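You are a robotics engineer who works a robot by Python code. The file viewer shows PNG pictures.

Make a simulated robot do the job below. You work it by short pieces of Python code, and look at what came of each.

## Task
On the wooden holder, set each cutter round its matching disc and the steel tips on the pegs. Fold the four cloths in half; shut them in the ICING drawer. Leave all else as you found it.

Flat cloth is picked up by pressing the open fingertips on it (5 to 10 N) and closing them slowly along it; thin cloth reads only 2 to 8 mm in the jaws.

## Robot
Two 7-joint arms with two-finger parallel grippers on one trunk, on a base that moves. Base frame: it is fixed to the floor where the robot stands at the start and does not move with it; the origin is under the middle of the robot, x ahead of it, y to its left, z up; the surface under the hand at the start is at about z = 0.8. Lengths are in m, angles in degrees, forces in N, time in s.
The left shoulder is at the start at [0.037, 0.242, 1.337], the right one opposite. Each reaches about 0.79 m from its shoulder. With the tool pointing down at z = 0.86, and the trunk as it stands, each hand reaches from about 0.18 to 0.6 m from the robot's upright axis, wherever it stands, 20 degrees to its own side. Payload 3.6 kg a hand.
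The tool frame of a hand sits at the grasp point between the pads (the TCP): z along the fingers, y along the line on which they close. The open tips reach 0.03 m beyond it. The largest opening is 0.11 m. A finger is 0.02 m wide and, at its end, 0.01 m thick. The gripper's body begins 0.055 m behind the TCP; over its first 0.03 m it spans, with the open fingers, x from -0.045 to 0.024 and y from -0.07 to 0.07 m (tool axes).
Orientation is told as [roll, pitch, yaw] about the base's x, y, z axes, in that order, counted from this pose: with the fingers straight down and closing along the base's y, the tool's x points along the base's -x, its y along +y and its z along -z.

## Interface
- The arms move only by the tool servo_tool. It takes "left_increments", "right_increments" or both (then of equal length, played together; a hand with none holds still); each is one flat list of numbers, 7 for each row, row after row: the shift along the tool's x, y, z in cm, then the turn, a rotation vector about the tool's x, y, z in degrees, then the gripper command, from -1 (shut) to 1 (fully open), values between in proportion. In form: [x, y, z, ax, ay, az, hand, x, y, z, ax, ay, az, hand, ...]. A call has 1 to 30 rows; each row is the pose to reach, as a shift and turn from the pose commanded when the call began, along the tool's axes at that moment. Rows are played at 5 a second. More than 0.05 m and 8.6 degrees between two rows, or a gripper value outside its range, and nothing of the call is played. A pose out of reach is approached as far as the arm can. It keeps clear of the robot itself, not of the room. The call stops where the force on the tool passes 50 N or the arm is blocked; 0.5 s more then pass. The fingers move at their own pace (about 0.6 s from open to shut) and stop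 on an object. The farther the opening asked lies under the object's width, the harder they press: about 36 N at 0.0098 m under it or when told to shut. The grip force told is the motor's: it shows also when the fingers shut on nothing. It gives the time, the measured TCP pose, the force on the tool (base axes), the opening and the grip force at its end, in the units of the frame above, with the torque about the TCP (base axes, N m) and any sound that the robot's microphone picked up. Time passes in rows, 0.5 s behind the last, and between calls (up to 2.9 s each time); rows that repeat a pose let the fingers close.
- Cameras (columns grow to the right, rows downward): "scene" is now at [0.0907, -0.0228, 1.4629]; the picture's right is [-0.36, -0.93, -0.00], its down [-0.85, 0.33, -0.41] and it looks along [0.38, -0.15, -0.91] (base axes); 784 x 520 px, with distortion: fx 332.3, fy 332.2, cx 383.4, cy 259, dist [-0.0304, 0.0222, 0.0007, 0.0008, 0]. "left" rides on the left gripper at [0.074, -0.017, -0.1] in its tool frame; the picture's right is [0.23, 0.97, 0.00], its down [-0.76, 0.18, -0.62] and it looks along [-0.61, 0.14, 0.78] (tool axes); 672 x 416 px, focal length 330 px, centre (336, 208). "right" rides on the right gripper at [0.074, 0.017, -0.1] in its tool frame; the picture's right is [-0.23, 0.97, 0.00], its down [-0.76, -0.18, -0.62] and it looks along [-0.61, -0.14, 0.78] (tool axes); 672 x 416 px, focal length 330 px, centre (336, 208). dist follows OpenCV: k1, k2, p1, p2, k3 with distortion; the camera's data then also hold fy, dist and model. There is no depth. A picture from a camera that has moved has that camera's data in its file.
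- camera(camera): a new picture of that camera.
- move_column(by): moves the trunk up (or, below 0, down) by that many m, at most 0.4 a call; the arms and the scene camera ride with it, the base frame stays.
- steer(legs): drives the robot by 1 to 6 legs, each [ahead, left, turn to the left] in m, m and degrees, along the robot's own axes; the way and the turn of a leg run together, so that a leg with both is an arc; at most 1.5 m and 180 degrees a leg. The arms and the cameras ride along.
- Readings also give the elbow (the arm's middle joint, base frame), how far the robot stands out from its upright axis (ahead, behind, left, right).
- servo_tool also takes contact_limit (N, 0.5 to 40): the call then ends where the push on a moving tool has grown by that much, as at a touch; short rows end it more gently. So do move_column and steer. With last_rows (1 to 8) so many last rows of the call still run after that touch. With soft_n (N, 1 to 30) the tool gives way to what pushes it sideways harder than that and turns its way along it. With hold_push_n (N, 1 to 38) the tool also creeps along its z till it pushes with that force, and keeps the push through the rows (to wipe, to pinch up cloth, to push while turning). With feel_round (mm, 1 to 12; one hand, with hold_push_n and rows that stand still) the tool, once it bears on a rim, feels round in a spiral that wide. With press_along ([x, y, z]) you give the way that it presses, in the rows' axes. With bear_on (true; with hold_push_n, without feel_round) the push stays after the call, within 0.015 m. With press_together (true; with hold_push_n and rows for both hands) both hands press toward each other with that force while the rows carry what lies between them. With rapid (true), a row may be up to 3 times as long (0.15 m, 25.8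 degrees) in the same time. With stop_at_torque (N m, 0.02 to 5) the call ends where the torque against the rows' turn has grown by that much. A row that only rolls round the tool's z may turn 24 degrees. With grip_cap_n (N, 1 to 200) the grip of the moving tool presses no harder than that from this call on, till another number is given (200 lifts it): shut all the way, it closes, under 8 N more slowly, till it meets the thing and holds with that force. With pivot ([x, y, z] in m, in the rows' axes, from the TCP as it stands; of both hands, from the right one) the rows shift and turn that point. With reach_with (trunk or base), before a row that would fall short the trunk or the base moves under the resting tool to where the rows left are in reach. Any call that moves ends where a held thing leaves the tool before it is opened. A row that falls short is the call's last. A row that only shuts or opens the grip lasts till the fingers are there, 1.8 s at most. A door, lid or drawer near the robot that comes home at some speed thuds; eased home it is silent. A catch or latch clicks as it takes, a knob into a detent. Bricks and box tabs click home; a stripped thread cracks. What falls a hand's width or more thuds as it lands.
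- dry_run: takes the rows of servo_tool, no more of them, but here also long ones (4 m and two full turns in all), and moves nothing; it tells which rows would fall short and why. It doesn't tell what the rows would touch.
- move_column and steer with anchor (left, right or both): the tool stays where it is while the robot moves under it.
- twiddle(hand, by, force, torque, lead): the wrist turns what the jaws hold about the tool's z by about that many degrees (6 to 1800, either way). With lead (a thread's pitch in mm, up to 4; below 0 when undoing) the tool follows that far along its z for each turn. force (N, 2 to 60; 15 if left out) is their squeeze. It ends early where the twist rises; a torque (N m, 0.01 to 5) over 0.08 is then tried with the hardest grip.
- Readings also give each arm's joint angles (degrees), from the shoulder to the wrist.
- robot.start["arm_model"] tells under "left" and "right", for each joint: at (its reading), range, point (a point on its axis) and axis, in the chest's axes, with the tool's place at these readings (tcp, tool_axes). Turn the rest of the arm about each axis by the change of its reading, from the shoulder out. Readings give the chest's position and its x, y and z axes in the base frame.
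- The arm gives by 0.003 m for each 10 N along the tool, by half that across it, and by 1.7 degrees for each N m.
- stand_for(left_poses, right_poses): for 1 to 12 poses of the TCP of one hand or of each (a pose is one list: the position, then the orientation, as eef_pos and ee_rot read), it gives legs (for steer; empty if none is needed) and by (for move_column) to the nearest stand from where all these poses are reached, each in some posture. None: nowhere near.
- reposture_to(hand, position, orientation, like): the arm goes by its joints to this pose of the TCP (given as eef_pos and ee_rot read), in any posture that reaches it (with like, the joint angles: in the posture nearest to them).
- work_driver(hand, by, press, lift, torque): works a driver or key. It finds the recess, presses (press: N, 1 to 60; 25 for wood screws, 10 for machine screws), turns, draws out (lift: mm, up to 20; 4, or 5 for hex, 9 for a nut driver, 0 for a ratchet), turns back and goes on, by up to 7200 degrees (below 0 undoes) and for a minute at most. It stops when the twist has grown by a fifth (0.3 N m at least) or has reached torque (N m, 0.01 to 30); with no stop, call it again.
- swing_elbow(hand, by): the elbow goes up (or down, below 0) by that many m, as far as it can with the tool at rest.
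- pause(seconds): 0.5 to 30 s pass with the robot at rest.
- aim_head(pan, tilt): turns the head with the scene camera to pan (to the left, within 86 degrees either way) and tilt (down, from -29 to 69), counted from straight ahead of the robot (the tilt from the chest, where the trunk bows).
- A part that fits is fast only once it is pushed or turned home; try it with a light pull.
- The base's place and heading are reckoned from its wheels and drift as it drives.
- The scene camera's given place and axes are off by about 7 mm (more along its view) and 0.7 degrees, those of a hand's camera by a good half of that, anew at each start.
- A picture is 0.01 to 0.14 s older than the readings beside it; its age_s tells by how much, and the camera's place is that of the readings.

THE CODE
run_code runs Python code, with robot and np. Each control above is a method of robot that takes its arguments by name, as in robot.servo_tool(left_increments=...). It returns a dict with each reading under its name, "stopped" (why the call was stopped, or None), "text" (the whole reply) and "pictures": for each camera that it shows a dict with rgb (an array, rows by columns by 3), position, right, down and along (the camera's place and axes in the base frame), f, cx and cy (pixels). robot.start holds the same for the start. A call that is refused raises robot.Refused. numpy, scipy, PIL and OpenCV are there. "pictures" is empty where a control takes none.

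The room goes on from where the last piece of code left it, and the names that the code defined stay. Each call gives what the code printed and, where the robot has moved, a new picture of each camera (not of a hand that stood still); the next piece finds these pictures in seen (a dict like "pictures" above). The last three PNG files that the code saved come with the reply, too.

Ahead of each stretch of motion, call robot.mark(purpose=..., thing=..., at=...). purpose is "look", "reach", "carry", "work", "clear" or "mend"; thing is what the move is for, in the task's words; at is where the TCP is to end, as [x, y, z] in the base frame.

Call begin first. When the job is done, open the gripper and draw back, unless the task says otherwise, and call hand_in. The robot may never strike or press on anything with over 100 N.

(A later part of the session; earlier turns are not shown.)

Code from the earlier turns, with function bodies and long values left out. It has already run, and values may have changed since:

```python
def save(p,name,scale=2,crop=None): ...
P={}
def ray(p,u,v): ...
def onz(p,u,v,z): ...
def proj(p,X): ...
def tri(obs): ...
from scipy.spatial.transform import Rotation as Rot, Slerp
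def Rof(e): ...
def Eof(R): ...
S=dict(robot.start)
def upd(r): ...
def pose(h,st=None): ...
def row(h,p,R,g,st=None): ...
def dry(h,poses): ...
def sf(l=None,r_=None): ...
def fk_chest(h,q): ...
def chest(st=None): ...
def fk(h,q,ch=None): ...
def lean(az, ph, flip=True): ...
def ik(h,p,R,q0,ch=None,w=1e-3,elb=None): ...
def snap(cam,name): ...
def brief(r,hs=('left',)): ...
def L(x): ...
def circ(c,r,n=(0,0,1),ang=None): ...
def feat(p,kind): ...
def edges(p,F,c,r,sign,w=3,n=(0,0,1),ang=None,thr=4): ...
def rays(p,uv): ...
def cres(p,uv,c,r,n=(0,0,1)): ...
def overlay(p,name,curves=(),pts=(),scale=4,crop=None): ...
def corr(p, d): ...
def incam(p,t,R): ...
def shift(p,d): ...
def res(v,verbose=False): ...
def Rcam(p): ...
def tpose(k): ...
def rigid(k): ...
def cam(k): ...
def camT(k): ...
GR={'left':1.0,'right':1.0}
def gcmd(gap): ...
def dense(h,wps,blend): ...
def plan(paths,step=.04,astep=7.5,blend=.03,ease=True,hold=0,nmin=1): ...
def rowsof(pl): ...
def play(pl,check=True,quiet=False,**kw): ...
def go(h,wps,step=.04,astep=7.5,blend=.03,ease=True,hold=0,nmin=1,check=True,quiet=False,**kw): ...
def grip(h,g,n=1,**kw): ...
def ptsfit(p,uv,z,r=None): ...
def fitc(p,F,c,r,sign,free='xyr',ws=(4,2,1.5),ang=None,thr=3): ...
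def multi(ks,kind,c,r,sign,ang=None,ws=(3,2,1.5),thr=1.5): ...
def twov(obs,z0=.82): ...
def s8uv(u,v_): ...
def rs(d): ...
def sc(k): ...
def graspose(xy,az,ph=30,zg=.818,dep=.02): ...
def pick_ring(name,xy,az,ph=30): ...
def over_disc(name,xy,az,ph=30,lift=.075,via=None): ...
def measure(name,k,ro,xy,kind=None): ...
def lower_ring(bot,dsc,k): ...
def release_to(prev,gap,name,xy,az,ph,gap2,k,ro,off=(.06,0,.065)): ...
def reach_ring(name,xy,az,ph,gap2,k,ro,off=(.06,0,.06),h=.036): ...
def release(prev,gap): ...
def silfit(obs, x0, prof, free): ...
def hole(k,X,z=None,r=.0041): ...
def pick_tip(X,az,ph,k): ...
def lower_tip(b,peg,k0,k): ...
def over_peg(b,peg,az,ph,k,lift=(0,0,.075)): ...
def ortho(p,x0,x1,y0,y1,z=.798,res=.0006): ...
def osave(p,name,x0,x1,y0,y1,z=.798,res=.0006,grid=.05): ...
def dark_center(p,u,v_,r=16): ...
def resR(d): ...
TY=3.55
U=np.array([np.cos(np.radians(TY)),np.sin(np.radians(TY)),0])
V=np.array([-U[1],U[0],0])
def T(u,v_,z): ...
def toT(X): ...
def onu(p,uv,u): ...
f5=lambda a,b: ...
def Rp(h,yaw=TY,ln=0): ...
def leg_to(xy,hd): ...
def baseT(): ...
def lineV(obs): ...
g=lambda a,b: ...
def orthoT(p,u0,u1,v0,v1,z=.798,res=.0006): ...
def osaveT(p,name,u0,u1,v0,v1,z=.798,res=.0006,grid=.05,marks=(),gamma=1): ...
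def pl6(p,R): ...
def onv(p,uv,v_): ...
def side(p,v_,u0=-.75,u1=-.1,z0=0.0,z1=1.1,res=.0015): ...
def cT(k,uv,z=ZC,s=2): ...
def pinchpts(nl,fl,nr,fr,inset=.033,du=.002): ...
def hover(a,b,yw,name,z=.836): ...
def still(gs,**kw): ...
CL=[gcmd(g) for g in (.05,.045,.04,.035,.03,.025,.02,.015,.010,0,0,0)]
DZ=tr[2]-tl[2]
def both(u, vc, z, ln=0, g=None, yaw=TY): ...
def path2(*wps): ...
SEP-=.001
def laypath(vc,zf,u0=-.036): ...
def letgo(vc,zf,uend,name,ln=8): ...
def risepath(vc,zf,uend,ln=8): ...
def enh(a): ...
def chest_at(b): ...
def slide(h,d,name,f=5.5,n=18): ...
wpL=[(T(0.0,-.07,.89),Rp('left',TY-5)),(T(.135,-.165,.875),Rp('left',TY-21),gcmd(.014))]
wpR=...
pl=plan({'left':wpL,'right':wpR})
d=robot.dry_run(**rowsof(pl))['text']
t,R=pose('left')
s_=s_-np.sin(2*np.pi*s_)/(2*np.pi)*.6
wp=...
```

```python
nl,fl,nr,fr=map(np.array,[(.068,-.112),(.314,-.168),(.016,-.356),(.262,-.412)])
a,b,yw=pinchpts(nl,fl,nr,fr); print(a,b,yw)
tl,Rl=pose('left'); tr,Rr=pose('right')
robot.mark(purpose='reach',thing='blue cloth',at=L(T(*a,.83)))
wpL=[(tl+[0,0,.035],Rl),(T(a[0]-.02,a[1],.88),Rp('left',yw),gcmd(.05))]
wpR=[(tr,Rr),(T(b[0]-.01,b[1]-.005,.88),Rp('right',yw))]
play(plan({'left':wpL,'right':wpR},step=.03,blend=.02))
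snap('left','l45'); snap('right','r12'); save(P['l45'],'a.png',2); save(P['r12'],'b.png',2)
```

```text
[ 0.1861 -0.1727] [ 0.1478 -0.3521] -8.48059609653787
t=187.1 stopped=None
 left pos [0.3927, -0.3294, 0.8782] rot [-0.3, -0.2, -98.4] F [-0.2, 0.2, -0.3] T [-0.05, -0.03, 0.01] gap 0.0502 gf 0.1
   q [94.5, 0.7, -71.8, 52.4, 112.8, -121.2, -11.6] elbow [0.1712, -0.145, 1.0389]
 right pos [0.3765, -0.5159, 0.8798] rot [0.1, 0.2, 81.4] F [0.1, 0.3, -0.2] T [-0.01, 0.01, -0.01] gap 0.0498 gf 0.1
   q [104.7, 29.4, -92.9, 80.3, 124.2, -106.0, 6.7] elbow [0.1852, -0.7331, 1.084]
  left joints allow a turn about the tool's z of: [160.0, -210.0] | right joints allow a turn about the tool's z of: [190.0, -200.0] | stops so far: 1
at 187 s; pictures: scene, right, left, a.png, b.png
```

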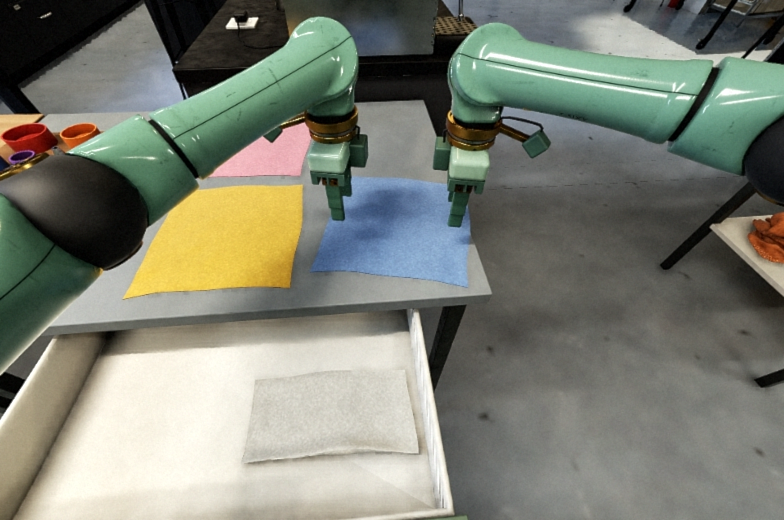

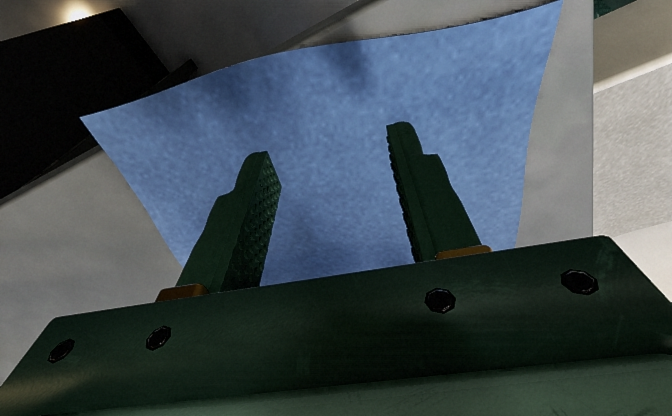

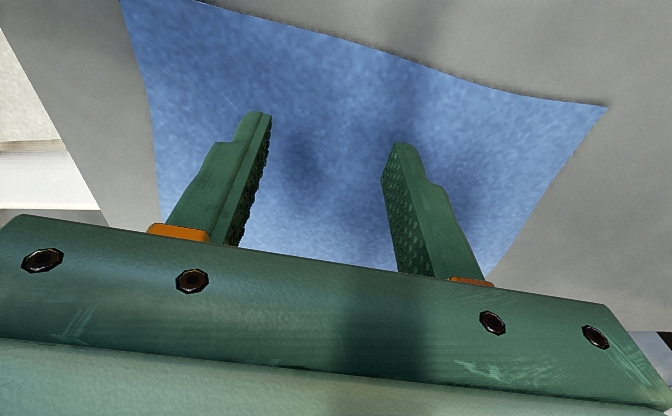

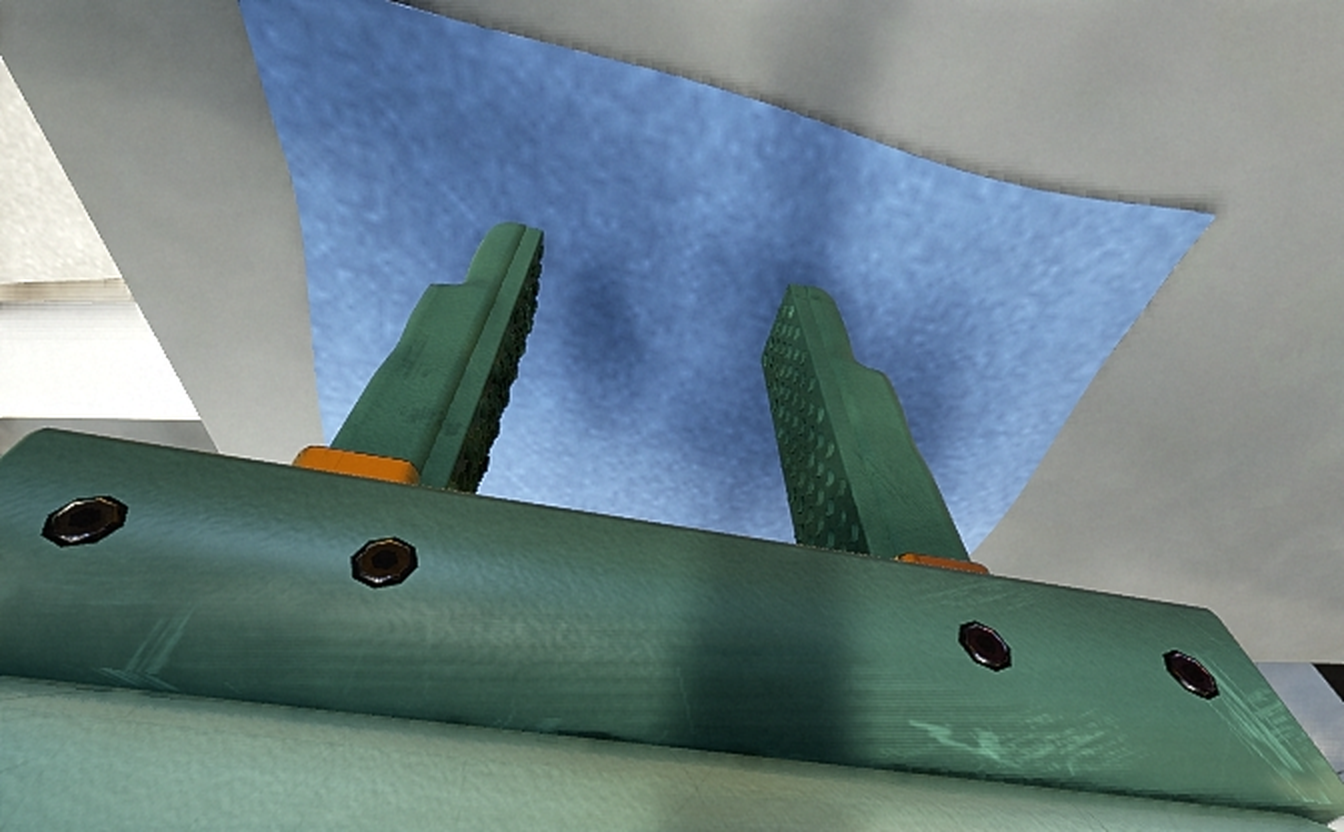

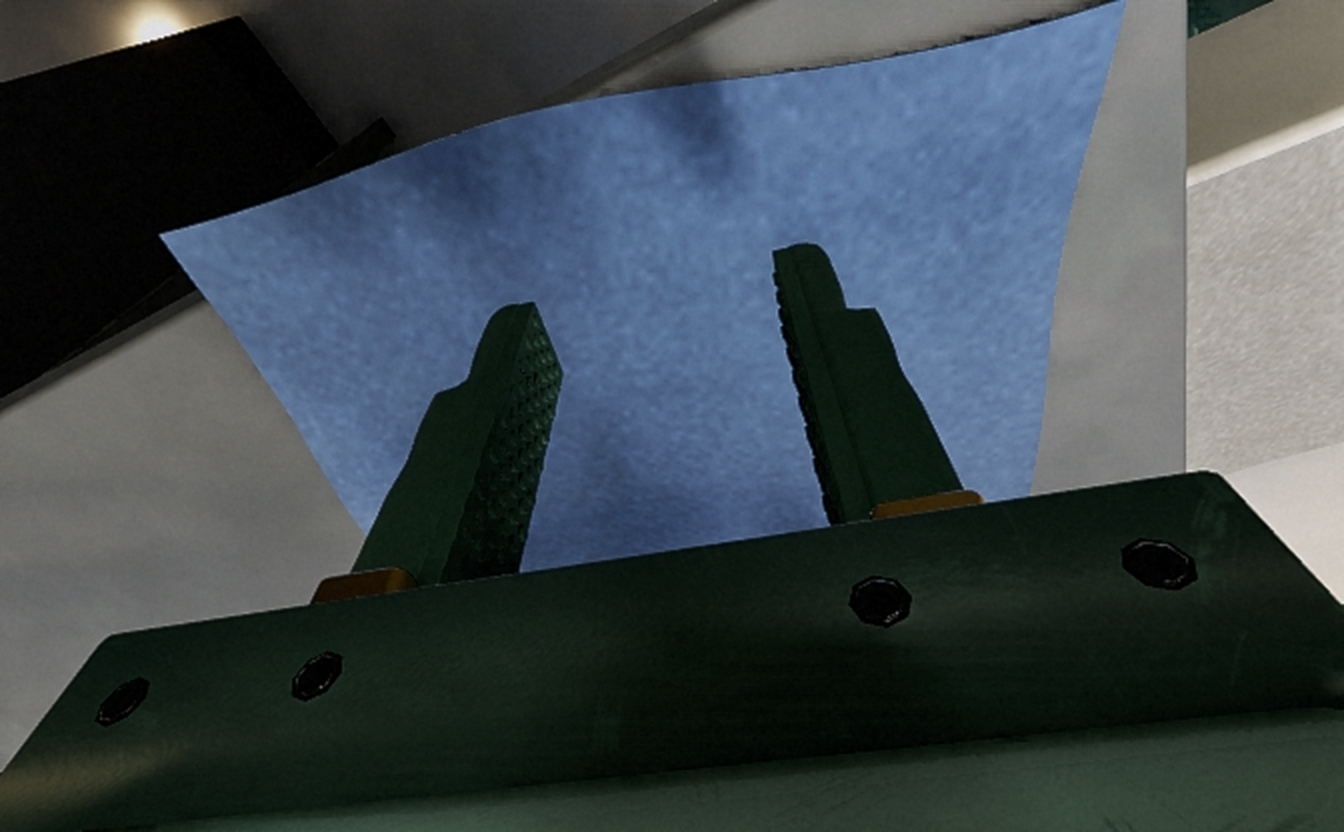

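```python
nl,fl,nr,fr=cT('l44',(317,72),s=1),cT('l45',(1215,213)),cT('r12',(1124,-1),.8025),cT('r12',(159,234),.8015)
print(nl,fl,nr,fr,np.linalg.norm(fl-nl),np.linalg.norm(fr-nr),np.linalg.norm(nl-nr),np.linalg.norm(fl-fr))
a,b,yw=pinchpts(nl,fl,nr,fr); a=a+[0,-.002]; b=b+[0,-.002]; print(a,b,yw)
def hover(a,b,yw,name):
    robot.mark(purpose='reach',thing=name,at=L(T(*a,.83)))
    return play(plan({'left':[(T(*a,.853),Rp('left',yw),gcmd(.05)),(T(*a,.8345),Rp('left',yw))],'right':[(T(*b,.856),Rp('right',yw),gcmd(.05)),(T(*b,.8375),Rp('right',yw))]},step=.025,blend=.015))
def pinch(name):
    T0={h:np.array(S[h+'_torque']) for h in GR}; F0={h:np.array(S[h+'_force']) for h in GR}
    robot.mark(purpose='work',thing=name,at=L(pose('left')[0]-[0,0,.005]))
    still([gcmd(.05)]*6,hold_push_n=7); ok=True
    for h in GR:
        R=pose(h)[1]; dT=R.T@(np.array(S[h+'_torque'])-T0[h]); dF=R.T@(np.array(S[h+'_force'])-F0[h])
        tx=dT[0]+.03*dF[1]; print(h,'dF',dF,'tip torque',round(tx,3),'share',round(tx/(.03*abs(dF[2])),2)); ok&=abs(tx)<.7*.03*abs(dF[2]) and abs(dF[2])>4
    if ok: still(CL,hold_push_n=7,grip_cap_n=200)
    return ok
hover(a,b,yw,'blue cloth'); ok=pinch('blue cloth'); print(ok)
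snap('scene','s26'); snap('left','l46'); snap('right','r13'); save(P['s26'],'a.png',5,(270,150,510,310))
```

```text
[ 0.0678 -0.1137] [ 0.3133 -0.1691] [ 0.022  -0.3619] [ 0.2634 -0.4144] 0.25167070743675046 0.247103490750295 0.2523969334347111 0.25033299959032745
[ 0.1863 -0.1762] [ 0.1509 -0.3581] -7.4337077059042675
t=188.3 stopped=None
 left pos [0.4128, -0.3324, 0.8337] rot [0.2, -0.1, -97.4] F [0.0, 0.3, 0.1] T [-0.04, -0.01, 0.01] gap 0.0502 gf 0.1
   q [91.8, -5.2, -71.4, 38.6, 103.3, -112.1, -23.2] elbow [0.1669, -0.177, 1.0261]
 right pos [0.3895, -0.5157, 0.8375] rot [-0.2, -0.1, 82.8] F [0.1, 0.4, -0.2] T [-0.06, 0.01, -0.01] gap 0.0498 gf 0.1
   q [99.3, 27.5, -92.0, 75.3, 118.1, -101.8, 0.5] elbow [0.1882, -0.7228, 1.0569]
  left joints allow a turn about the tool's z of: [150.0, -200.0] | right joints allow a turn about the tool's z of: [200.0, -180.0] | stops so far: 1
t=189.6 stopped=None
 left pos [0.4125, -0.3321, 0.8299] rot [0.3, 0.0, -97.5] F [3.7, -0.1, 7.8] T [0.02, 0.07, -0.02] gap 0.0498 gf 0.1
   q [91.5, -5.5, -71.4, 37.8, 102.5, -111.3, -24.1] elbow [0.166, -0.1792, 1.0239]
 right pos [0.3896, -0.516, 0.8324] rot [-0.1, -0.1, 82.8] F [-1.1, 0.2, 8.2] T [-0.13, 0.12, 0.0] gap 0.0498 gf 0.0
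   q [98.6, 27.2, -91.9, 74.5, 117.6, -101.4, -0.1] elbow [0.1879, -0.7209, 1.053]
  left joints allow a turn about the tool's z of: [140.0, -200.0] | right joints allow a turn about the tool's z of: [200.0, -180.0] | stops so far: 1
left dF [ 0.0864  3.7608 -7.6804] tip torque 0.2 share 0.87
right dF [ 0.3342  1.1508 -8.4026] tip torque -0.066 share -0.26
False
at 190 s; pictures: scene, right, left, a.png
```

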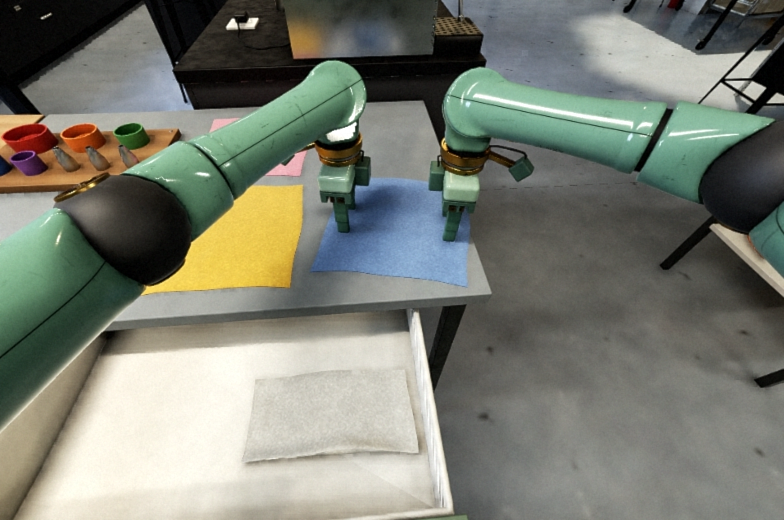

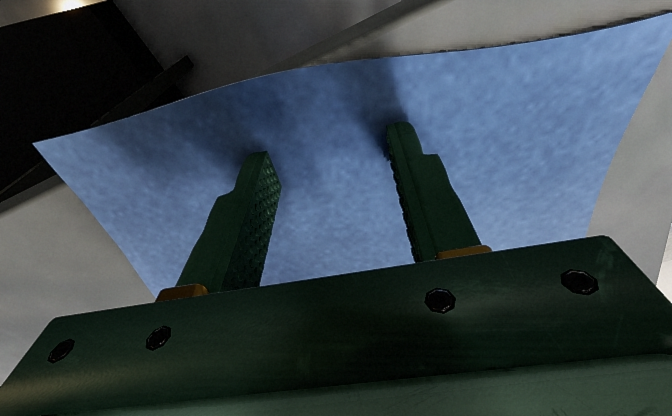

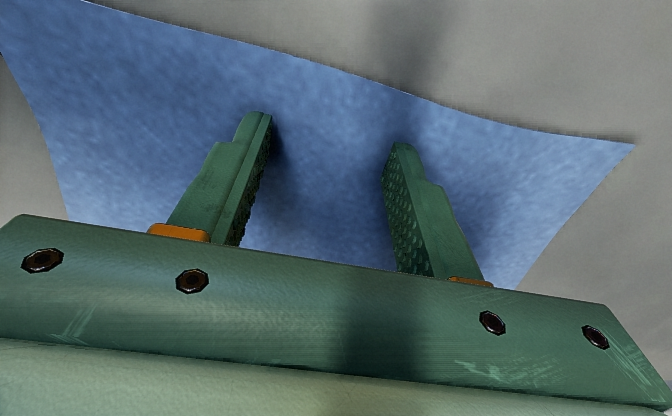

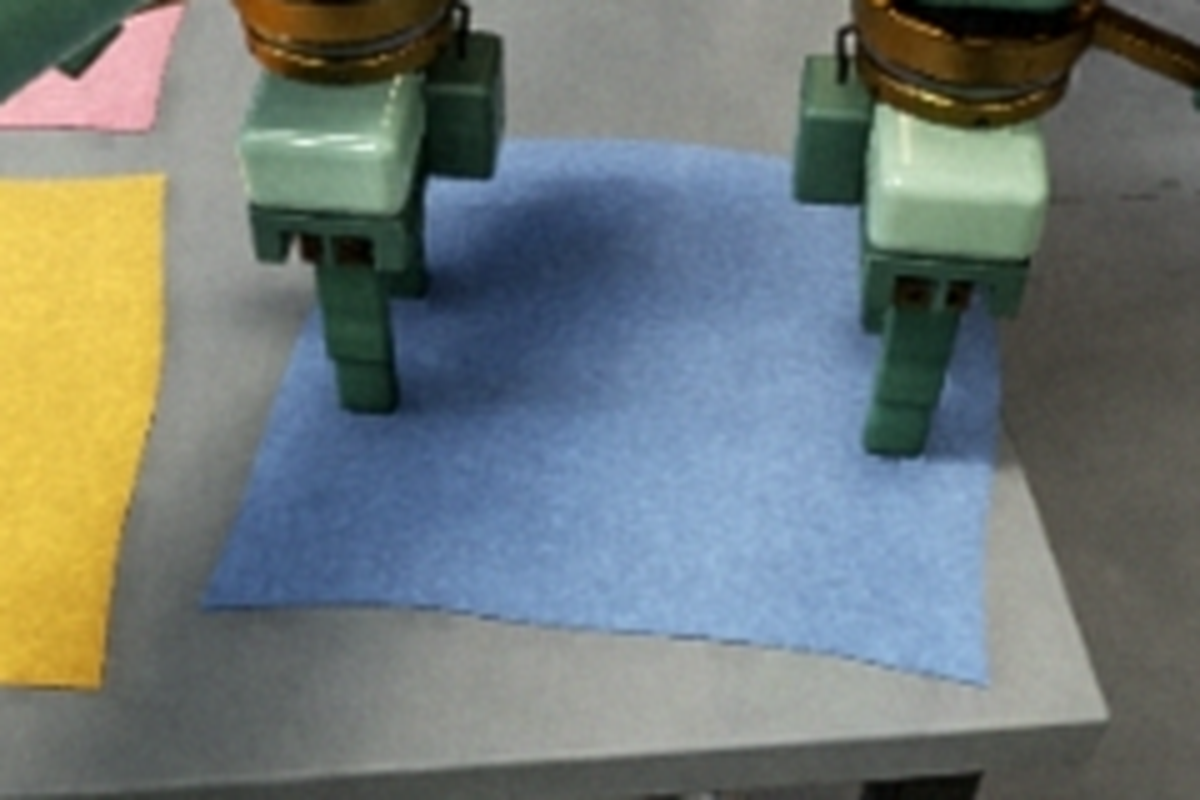

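```python
Tl0=np.array([-.04,-.01,.01]); Fl0=np.array([0,.3,.1]); R=pose('left')[1]
rv=Rot.from_matrix(R.T@Rp('left',yw,-.5)@Rp('left',yw,0).T@R).as_rotvec(degrees=True); print(rv)
gl=gcmd(.05); lw=[0,.08,0,*L(rv),gl]*3; rw=[0,0,0,0,0,0,gl]*3
brief(robot.servo_tool(left_increments=lw,right_increments=rw,hold_push_n=7),('left','right'))
R=pose('left')[1]; dT=R.T@(np.array(S['left_torque'])-Tl0); dF=R.T@(np.array(S['left_force'])-Fl0); sh_=(dT[0]+.03*dF[1])/(.03*abs(dF[2])); print('share',sh_)
if abs(sh_)<.7:
    still(CL,hold_push_n=7,grip_cap_n=200)
    snap('scene','s26'); snap('left','l46'); snap('right','r13'); save(P['s26'],'a.png',5,(270,150,510,310))
```

```text
[ 0.5    -0.0006 -0.    ]
t=190.4 stopped=None
 left pos [0.4129, -0.3323, 0.8299] rot [-0.1, 0.1, -97.5] F [-0.8, 1.5, 4.6] T [0.0, -0.07, 0.01] gap 0.05 gf 0.1
   q [91.7, -6.3, -71.3, 36.2, 102.6, -111.5, -24.8] elbow [0.166, -0.1829, 1.0251]
 right pos [0.3896, -0.5159, 0.8324] rot [-0.2, 0.0, 82.8] F [-1.2, -2.3, 8.6] T [-0.16, 0.25, 0.05] gap 0.0498 gf 0.1
   q [98.6, 27.2, -91.9, 74.6, 117.5, -101.4, 0.0] elbow [0.1879, -0.7209, 1.053]
  left joints allow a turn about the tool's z of: [140.0, -200.0] | right joints allow a turn about the tool's z of: [200.0, -180.0] | stops so far: 1
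share -0.6152627494532977
t=199.6 stopped=None
 left pos [0.4135, -0.3329, 0.8299] rot [-0.5, 0.1, -97.6] F [-2.1, 1.2, 8.2] T [0.04, -0.01, 0.03] gap 0.0023 gf 34.2
   q [91.9, -7.3, -70.7, 34.0, 102.3, -111.6, -25.9] elbow [0.1649, -0.1881, 1.0269]
 right pos [0.3889, -0.515, 0.8326] rot [-0.1, -0.1, 82.5] F [-0.4, -0.2, 6.5] T [-0.09, 0.06, -0.03] gap 0.0025 gf 6.3
   q [98.6, 27.1, -91.9, 74.5, 117.6, -101.4, 0.3] elbow [0.1879, -0.7209, 1.053]
  left joints allow a turn about the tool's z of: [140.0, -200.0] | right joints allow a turn about the tool's z of: [200.0, -180.0] | stops so far: 1
at 200 s; pictures: scene, right, left, a.png
```

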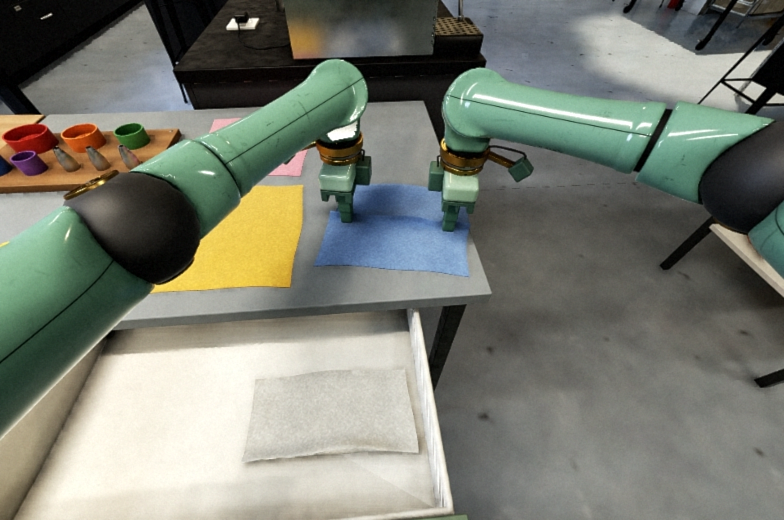

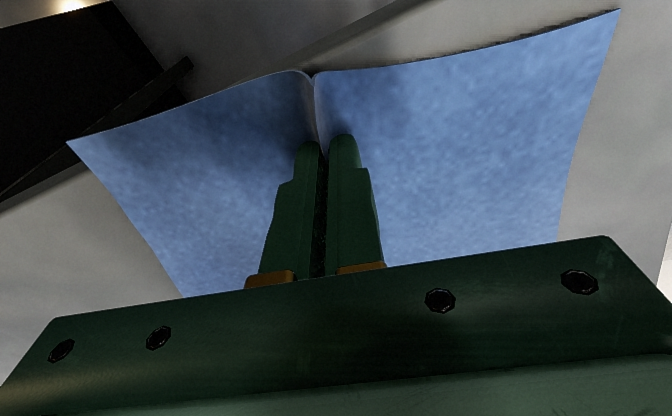

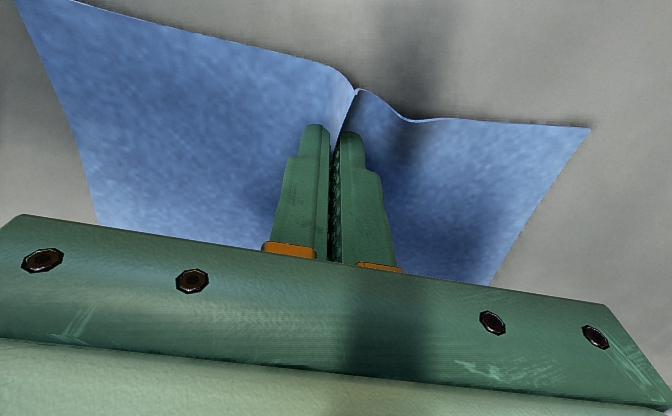

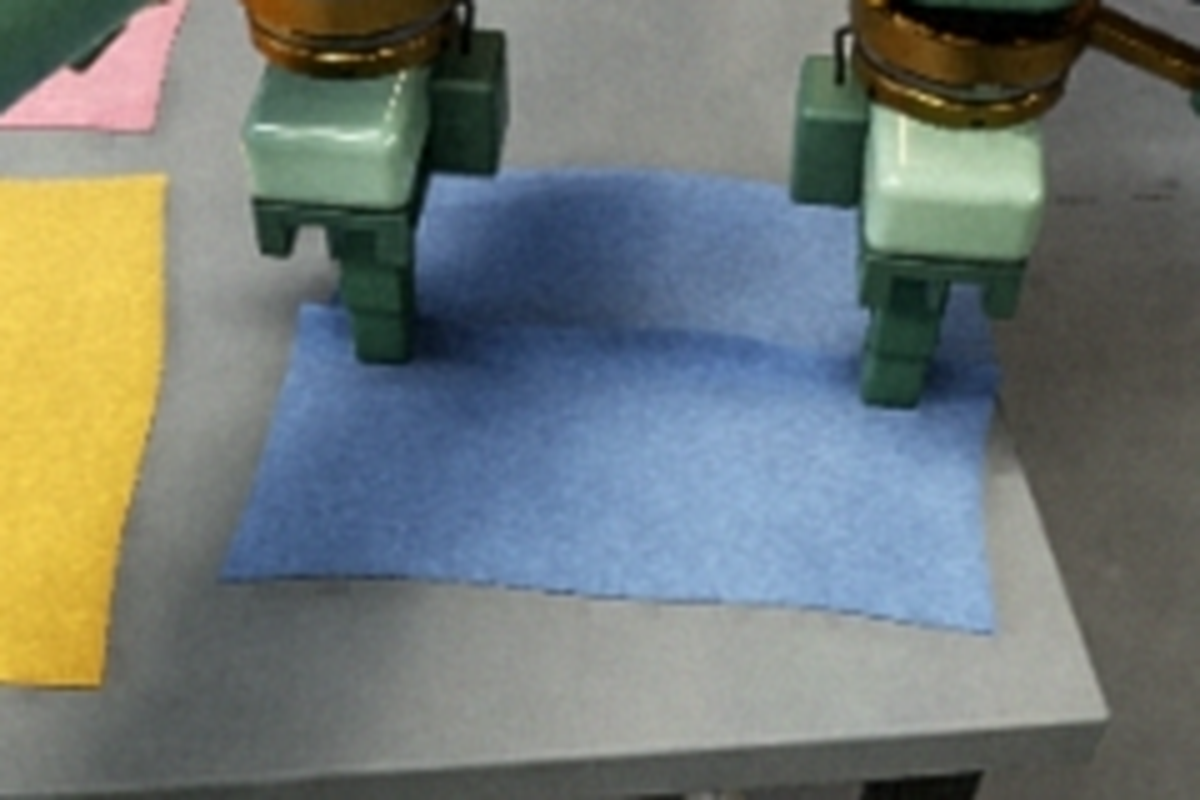

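```python
def halves(kl,kr,lf,ln_,rf,rn):
    tl,Rl=pose('left'); tr,Rr=pose('right'); n=np.array([Rl[:,1]@U,Rl[:,1]@V])
    print('left far/near',(cT(kl,lf,s=1)-toT(tl)[:2])@n,(cT(kl,ln_,s=1)-toT(tl)[:2])@n,'right far/near',(cT(kr,rf,.8025,s=1)-toT(tr)[:2])@n,(cT(kr,rn,.8025,s=1)-toT(tr)[:2])@n)
halves('l46','r13',(591,128),(15,0),(66,142),(620,9))
def carry(name,vc,yw,u0,zt=.915):
    global SEP,DZ
    tl,Rl=pose('left'); tr,Rr=pose('right'); SEP=np.linalg.norm((tl-tr)[:2])-.0012; DZ=tr[2]-tl[2]; m=toT((tl+tr)/2); print(SEP,DZ)
    e=(tl-tr)[:2]; y0=np.degrees(np.arctan2(-e[0],e[1]))
    robot.mark(purpose='work',thing=name,at=L(T(u0,vc+.093,zt+.03)))
    w=[both(m[0]-.008,m[1],.922,yaw=y0),both(.02,m[1]+.4*(vc-m[1]),.925,yaw=(y0+2*TY)/3),both(u0,vc,zt)]
    return play(plan(path2(*w),step=.022,blend=.025))
r=carry('blue cloth',-.135,yw,-.05)
snap('scene','s27'); snap('left','l47'); snap('right','r14'); save(P['s27'],'a.png',3.5,(150,200,550,500))
```

```text
left far/near 0.10032995312679513 -0.11191055191389578 right far/near 0.10564651566703658 -0.10505021192122235
0.18255410199503033 0.0027000000000000357
t=204.1 stopped=None
 left pos [0.1693, -0.2153, 0.94] rot [0.1, 0.0, -86.5] F [0.1, 0.0, 0.0] T [-0.06, 0.01, -0.03] gap 0.0023 gf 33.7
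   q [102.6, 41.9, -78.4, 127.2, 137.9, -123.1, 38.1] elbow [0.1001, 0.0621, 1.082]
 right pos [0.1809, -0.3987, 0.9434] rot [0.1, -0.1, 93.7] F [0.0, 0.6, -0.3] T [-0.03, 0.0, -0.02] gap 0.0025 gf 7.2
   q [117.6, 20.7, -93.9, 115.6, 133.7, -103.1, 36.1] elbow [0.1909, -0.688, 1.1509]
  left joints allow a turn about the tool's z of: [240.0, -180.0] | right joints allow a turn about the tool's z of: [190.0, -250.0] | stops so far: 1
at 204 s; pictures: scene, right, left, a.png
```

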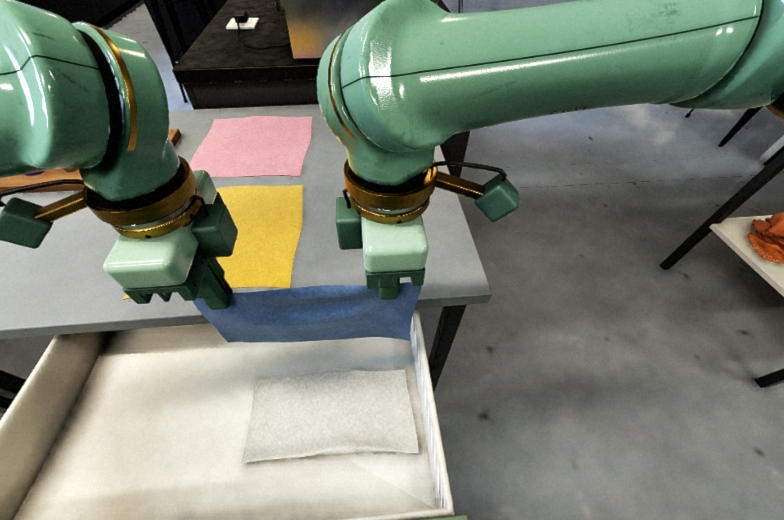

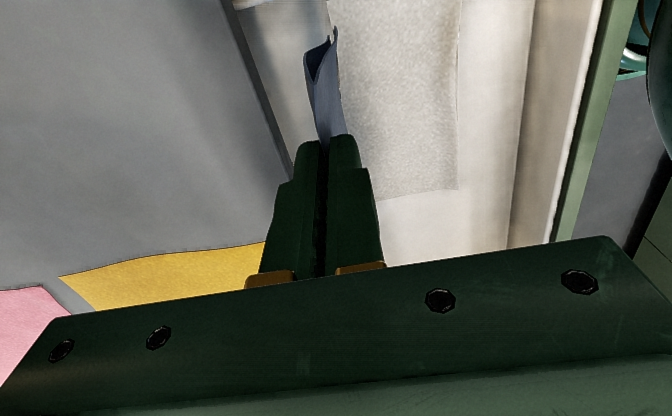

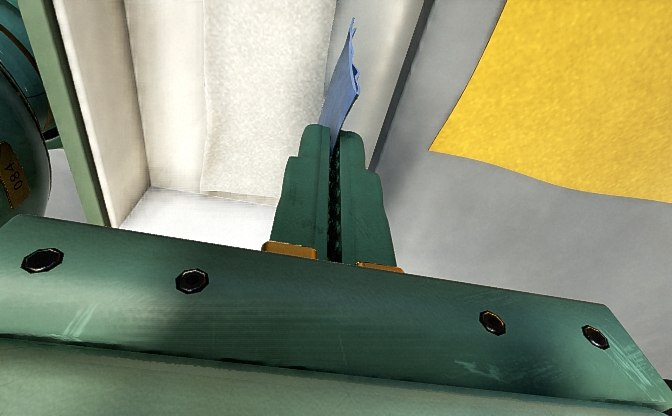

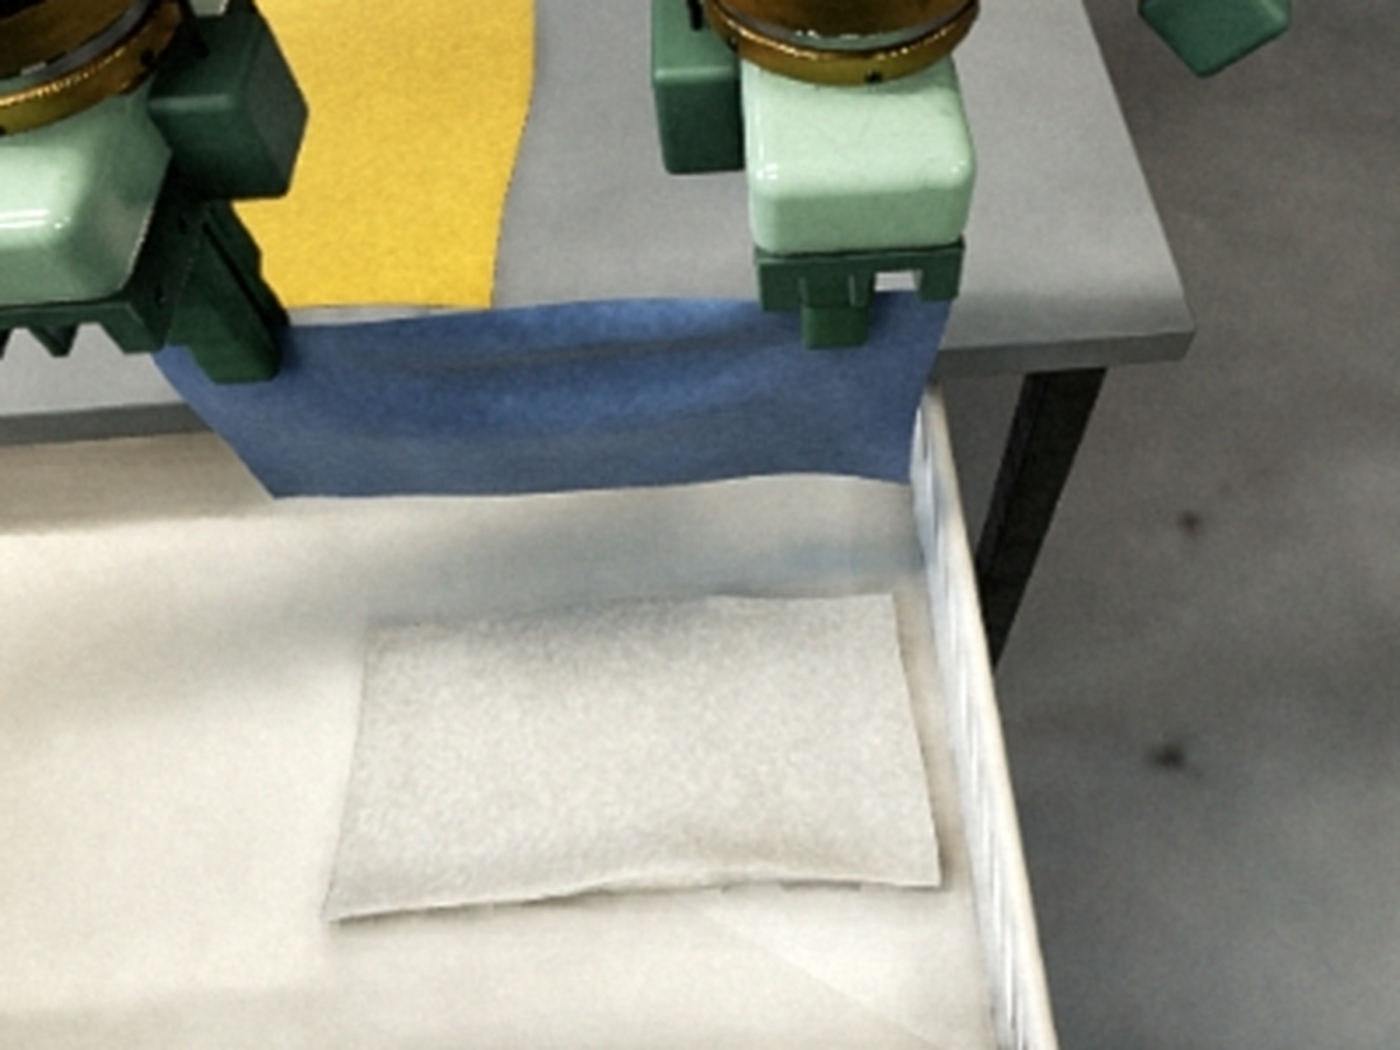

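```python
def laypath2(vc,zf,u0,dend,ln=7):
    return path2(both(u0,vc,zf+.118),both(u0-.020,vc,zf+.101),both(u0-.053,vc,zf+.078,2),both(u0-.092,vc,zf+.043,4),both(u0-dend,vc,zf+.012,ln))
def risepath(vc,zf,uend,ln=7,last=None):
    return path2(both(uend-.003,vc,zf+.03,ln-3),both(uend+.003,vc,zf+.055,0),both(uend+.05,vc,zf+.125,0),last or both(uend+.11,vc,zf+.19,0))
w1=laypath2(-.136,.679,-.049,.119); w2=risepath(-.136,.679,-.168)
d=robot.dry_run(**rowsof(plan({h:w1[h]+w2[h] for h in w1},step=.025,blend=.008)))['text']; print(d)
if 'every' in d:
    robot.mark(purpose='carry',thing='blue cloth',at=L(T(-.17,-.044,.72)))
    play(plan(w1,step=.016,blend=.012)); snap('left','l48'); snap('right','r15'); save(P['l48'],'a.png',3,(250,20,640,290))
```

```text
every row is in reach
t=209.0 stopped=None
 left pos [0.0478, -0.2237, 0.7212] rot [7.0, -0.1, -86.0] F [-0.1, 0.2, 0.1] T [-0.04, -0.02, -0.03] gap 0.0023 gf 33.7
   q [59.3, 43.8, -92.8, 141.7, 75.2, -116.9, 45.7] elbow [0.0199, 0.0641, 0.9099]
 right pos [0.0602, -0.4051, 0.7241] rot [-7.0, 0.0, 93.5] F [0.4, 0.9, -0.1] T [-0.1, 0.04, -0.03] gap 0.0025 gf 7.2
   q [88.6, 11.5, -116.6, 128.9, 83.1, -98.7, 65.8] elbow [0.189, -0.641, 0.9869]
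  left joints allow a turn about the tool's z of: [240.0, -130.0] | right joints allow a turn about the tool's z of: [100.0, -240.0] | stops so far: 1
at 209 s; pictures: scene, right, left, a.png
```

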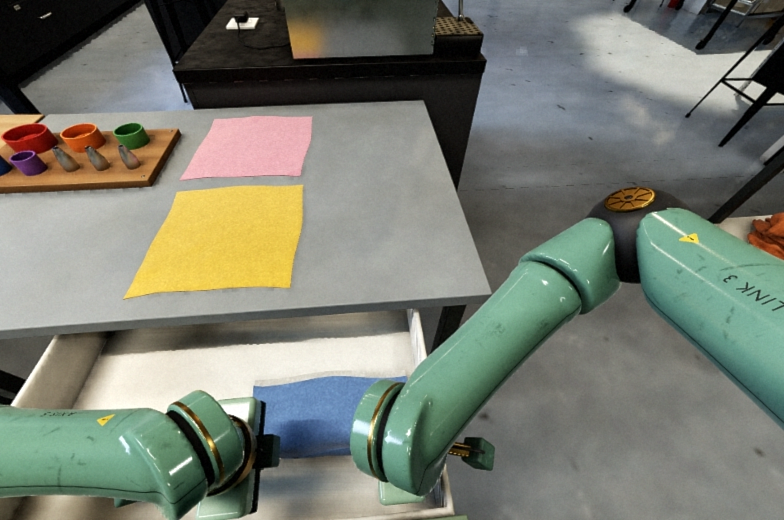

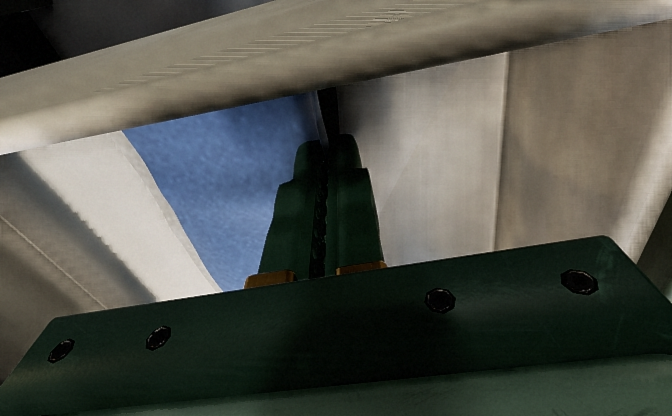

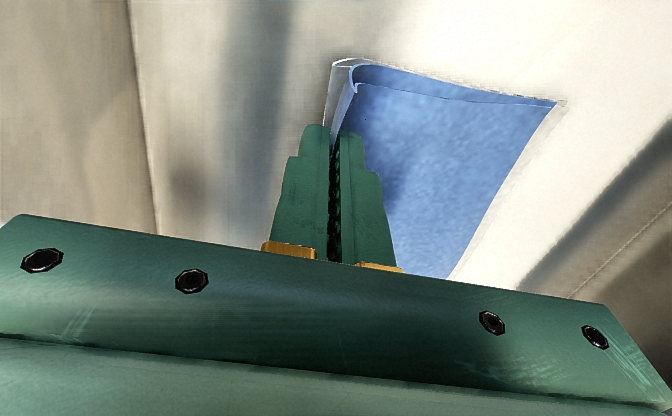

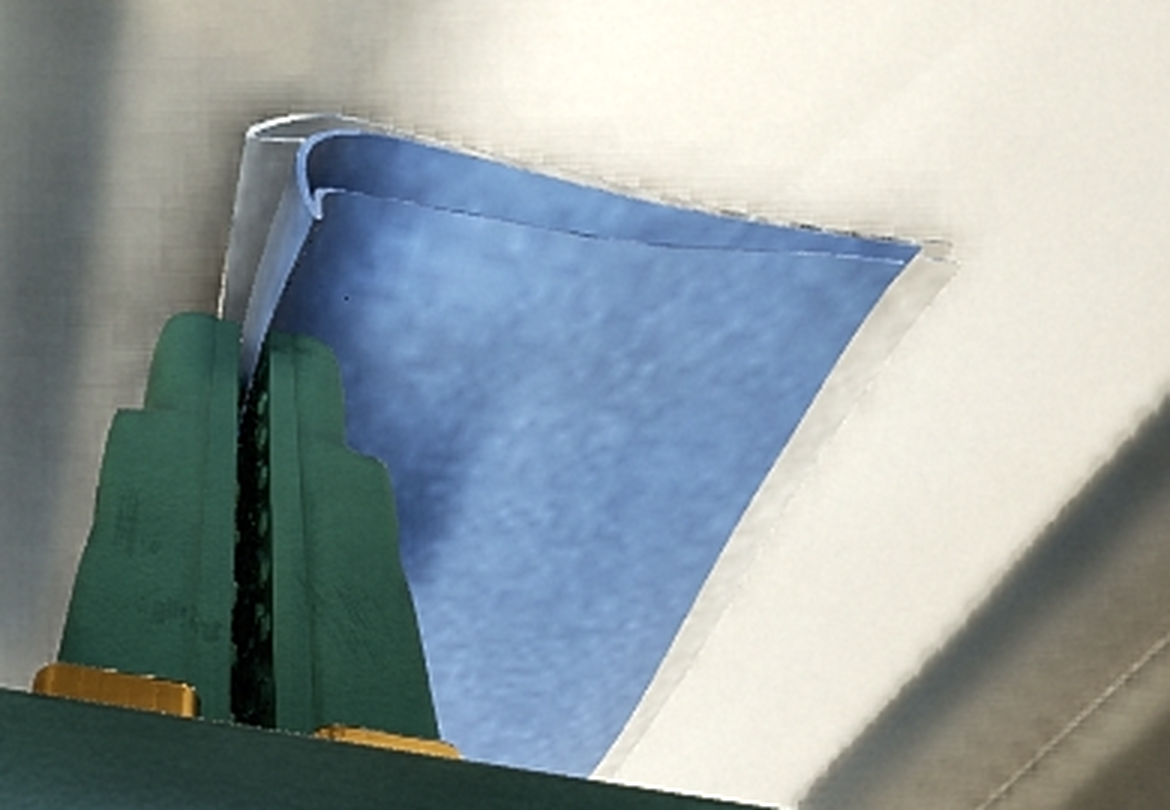

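```python
letgo(-.136,.679,-.168,'blue cloth')
play(plan(risepath(-.136,.679,-.168,last=both(-.065,-.136,.90,0,gcmd(.05))),step=.025,blend=.015))
snap('scene','s28'); snap('left','l49'); snap('right','r16'); osaveT(sc('s28'),'a.png',-.25,.02,-.3,.03,z=.685,res=.0004,gamma=1)
def gm(k,g=.5): return (255*(P[k]['rgb']/255.)**g).astype(np.uint8)
save(gm('l49'),'b.png',4,(0,0,170,240)); save(gm('r16'),'c.png',4,(520,0,672,260))
```

```text
t=212.5 stopped=None
 left pos [0.1547, -0.217, 0.9306] rot [-0.2, 0.2, -86.6] F [0.0, 0.1, 0.1] T [-0.03, 0.01, -0.01] gap 0.0511 gf 0.0
   q [100.9, 42.0, -78.0, 130.3, 137.1, -123.2, 40.8] elbow [0.099, 0.0618, 1.074]
 right pos [0.1651, -0.3991, 0.9334] rot [-0.1, -0.2, 93.6] F [0.1, 0.4, -0.4] T [-0.04, 0.0, -0.02] gap 0.0488 gf 0.0
   q [116.6, 20.6, -94.0, 119.1, 131.7, -102.0, 39.5] elbow [0.1921, -0.687, 1.1448]
  left joints allow a turn about the tool's z of: [240.0, -180.0] | right joints allow a turn about the tool's z of: [190.0, -250.0] | stops so far: 1
at 213 s; pictures: scene, right, left, a.png, b.png, c.png
```

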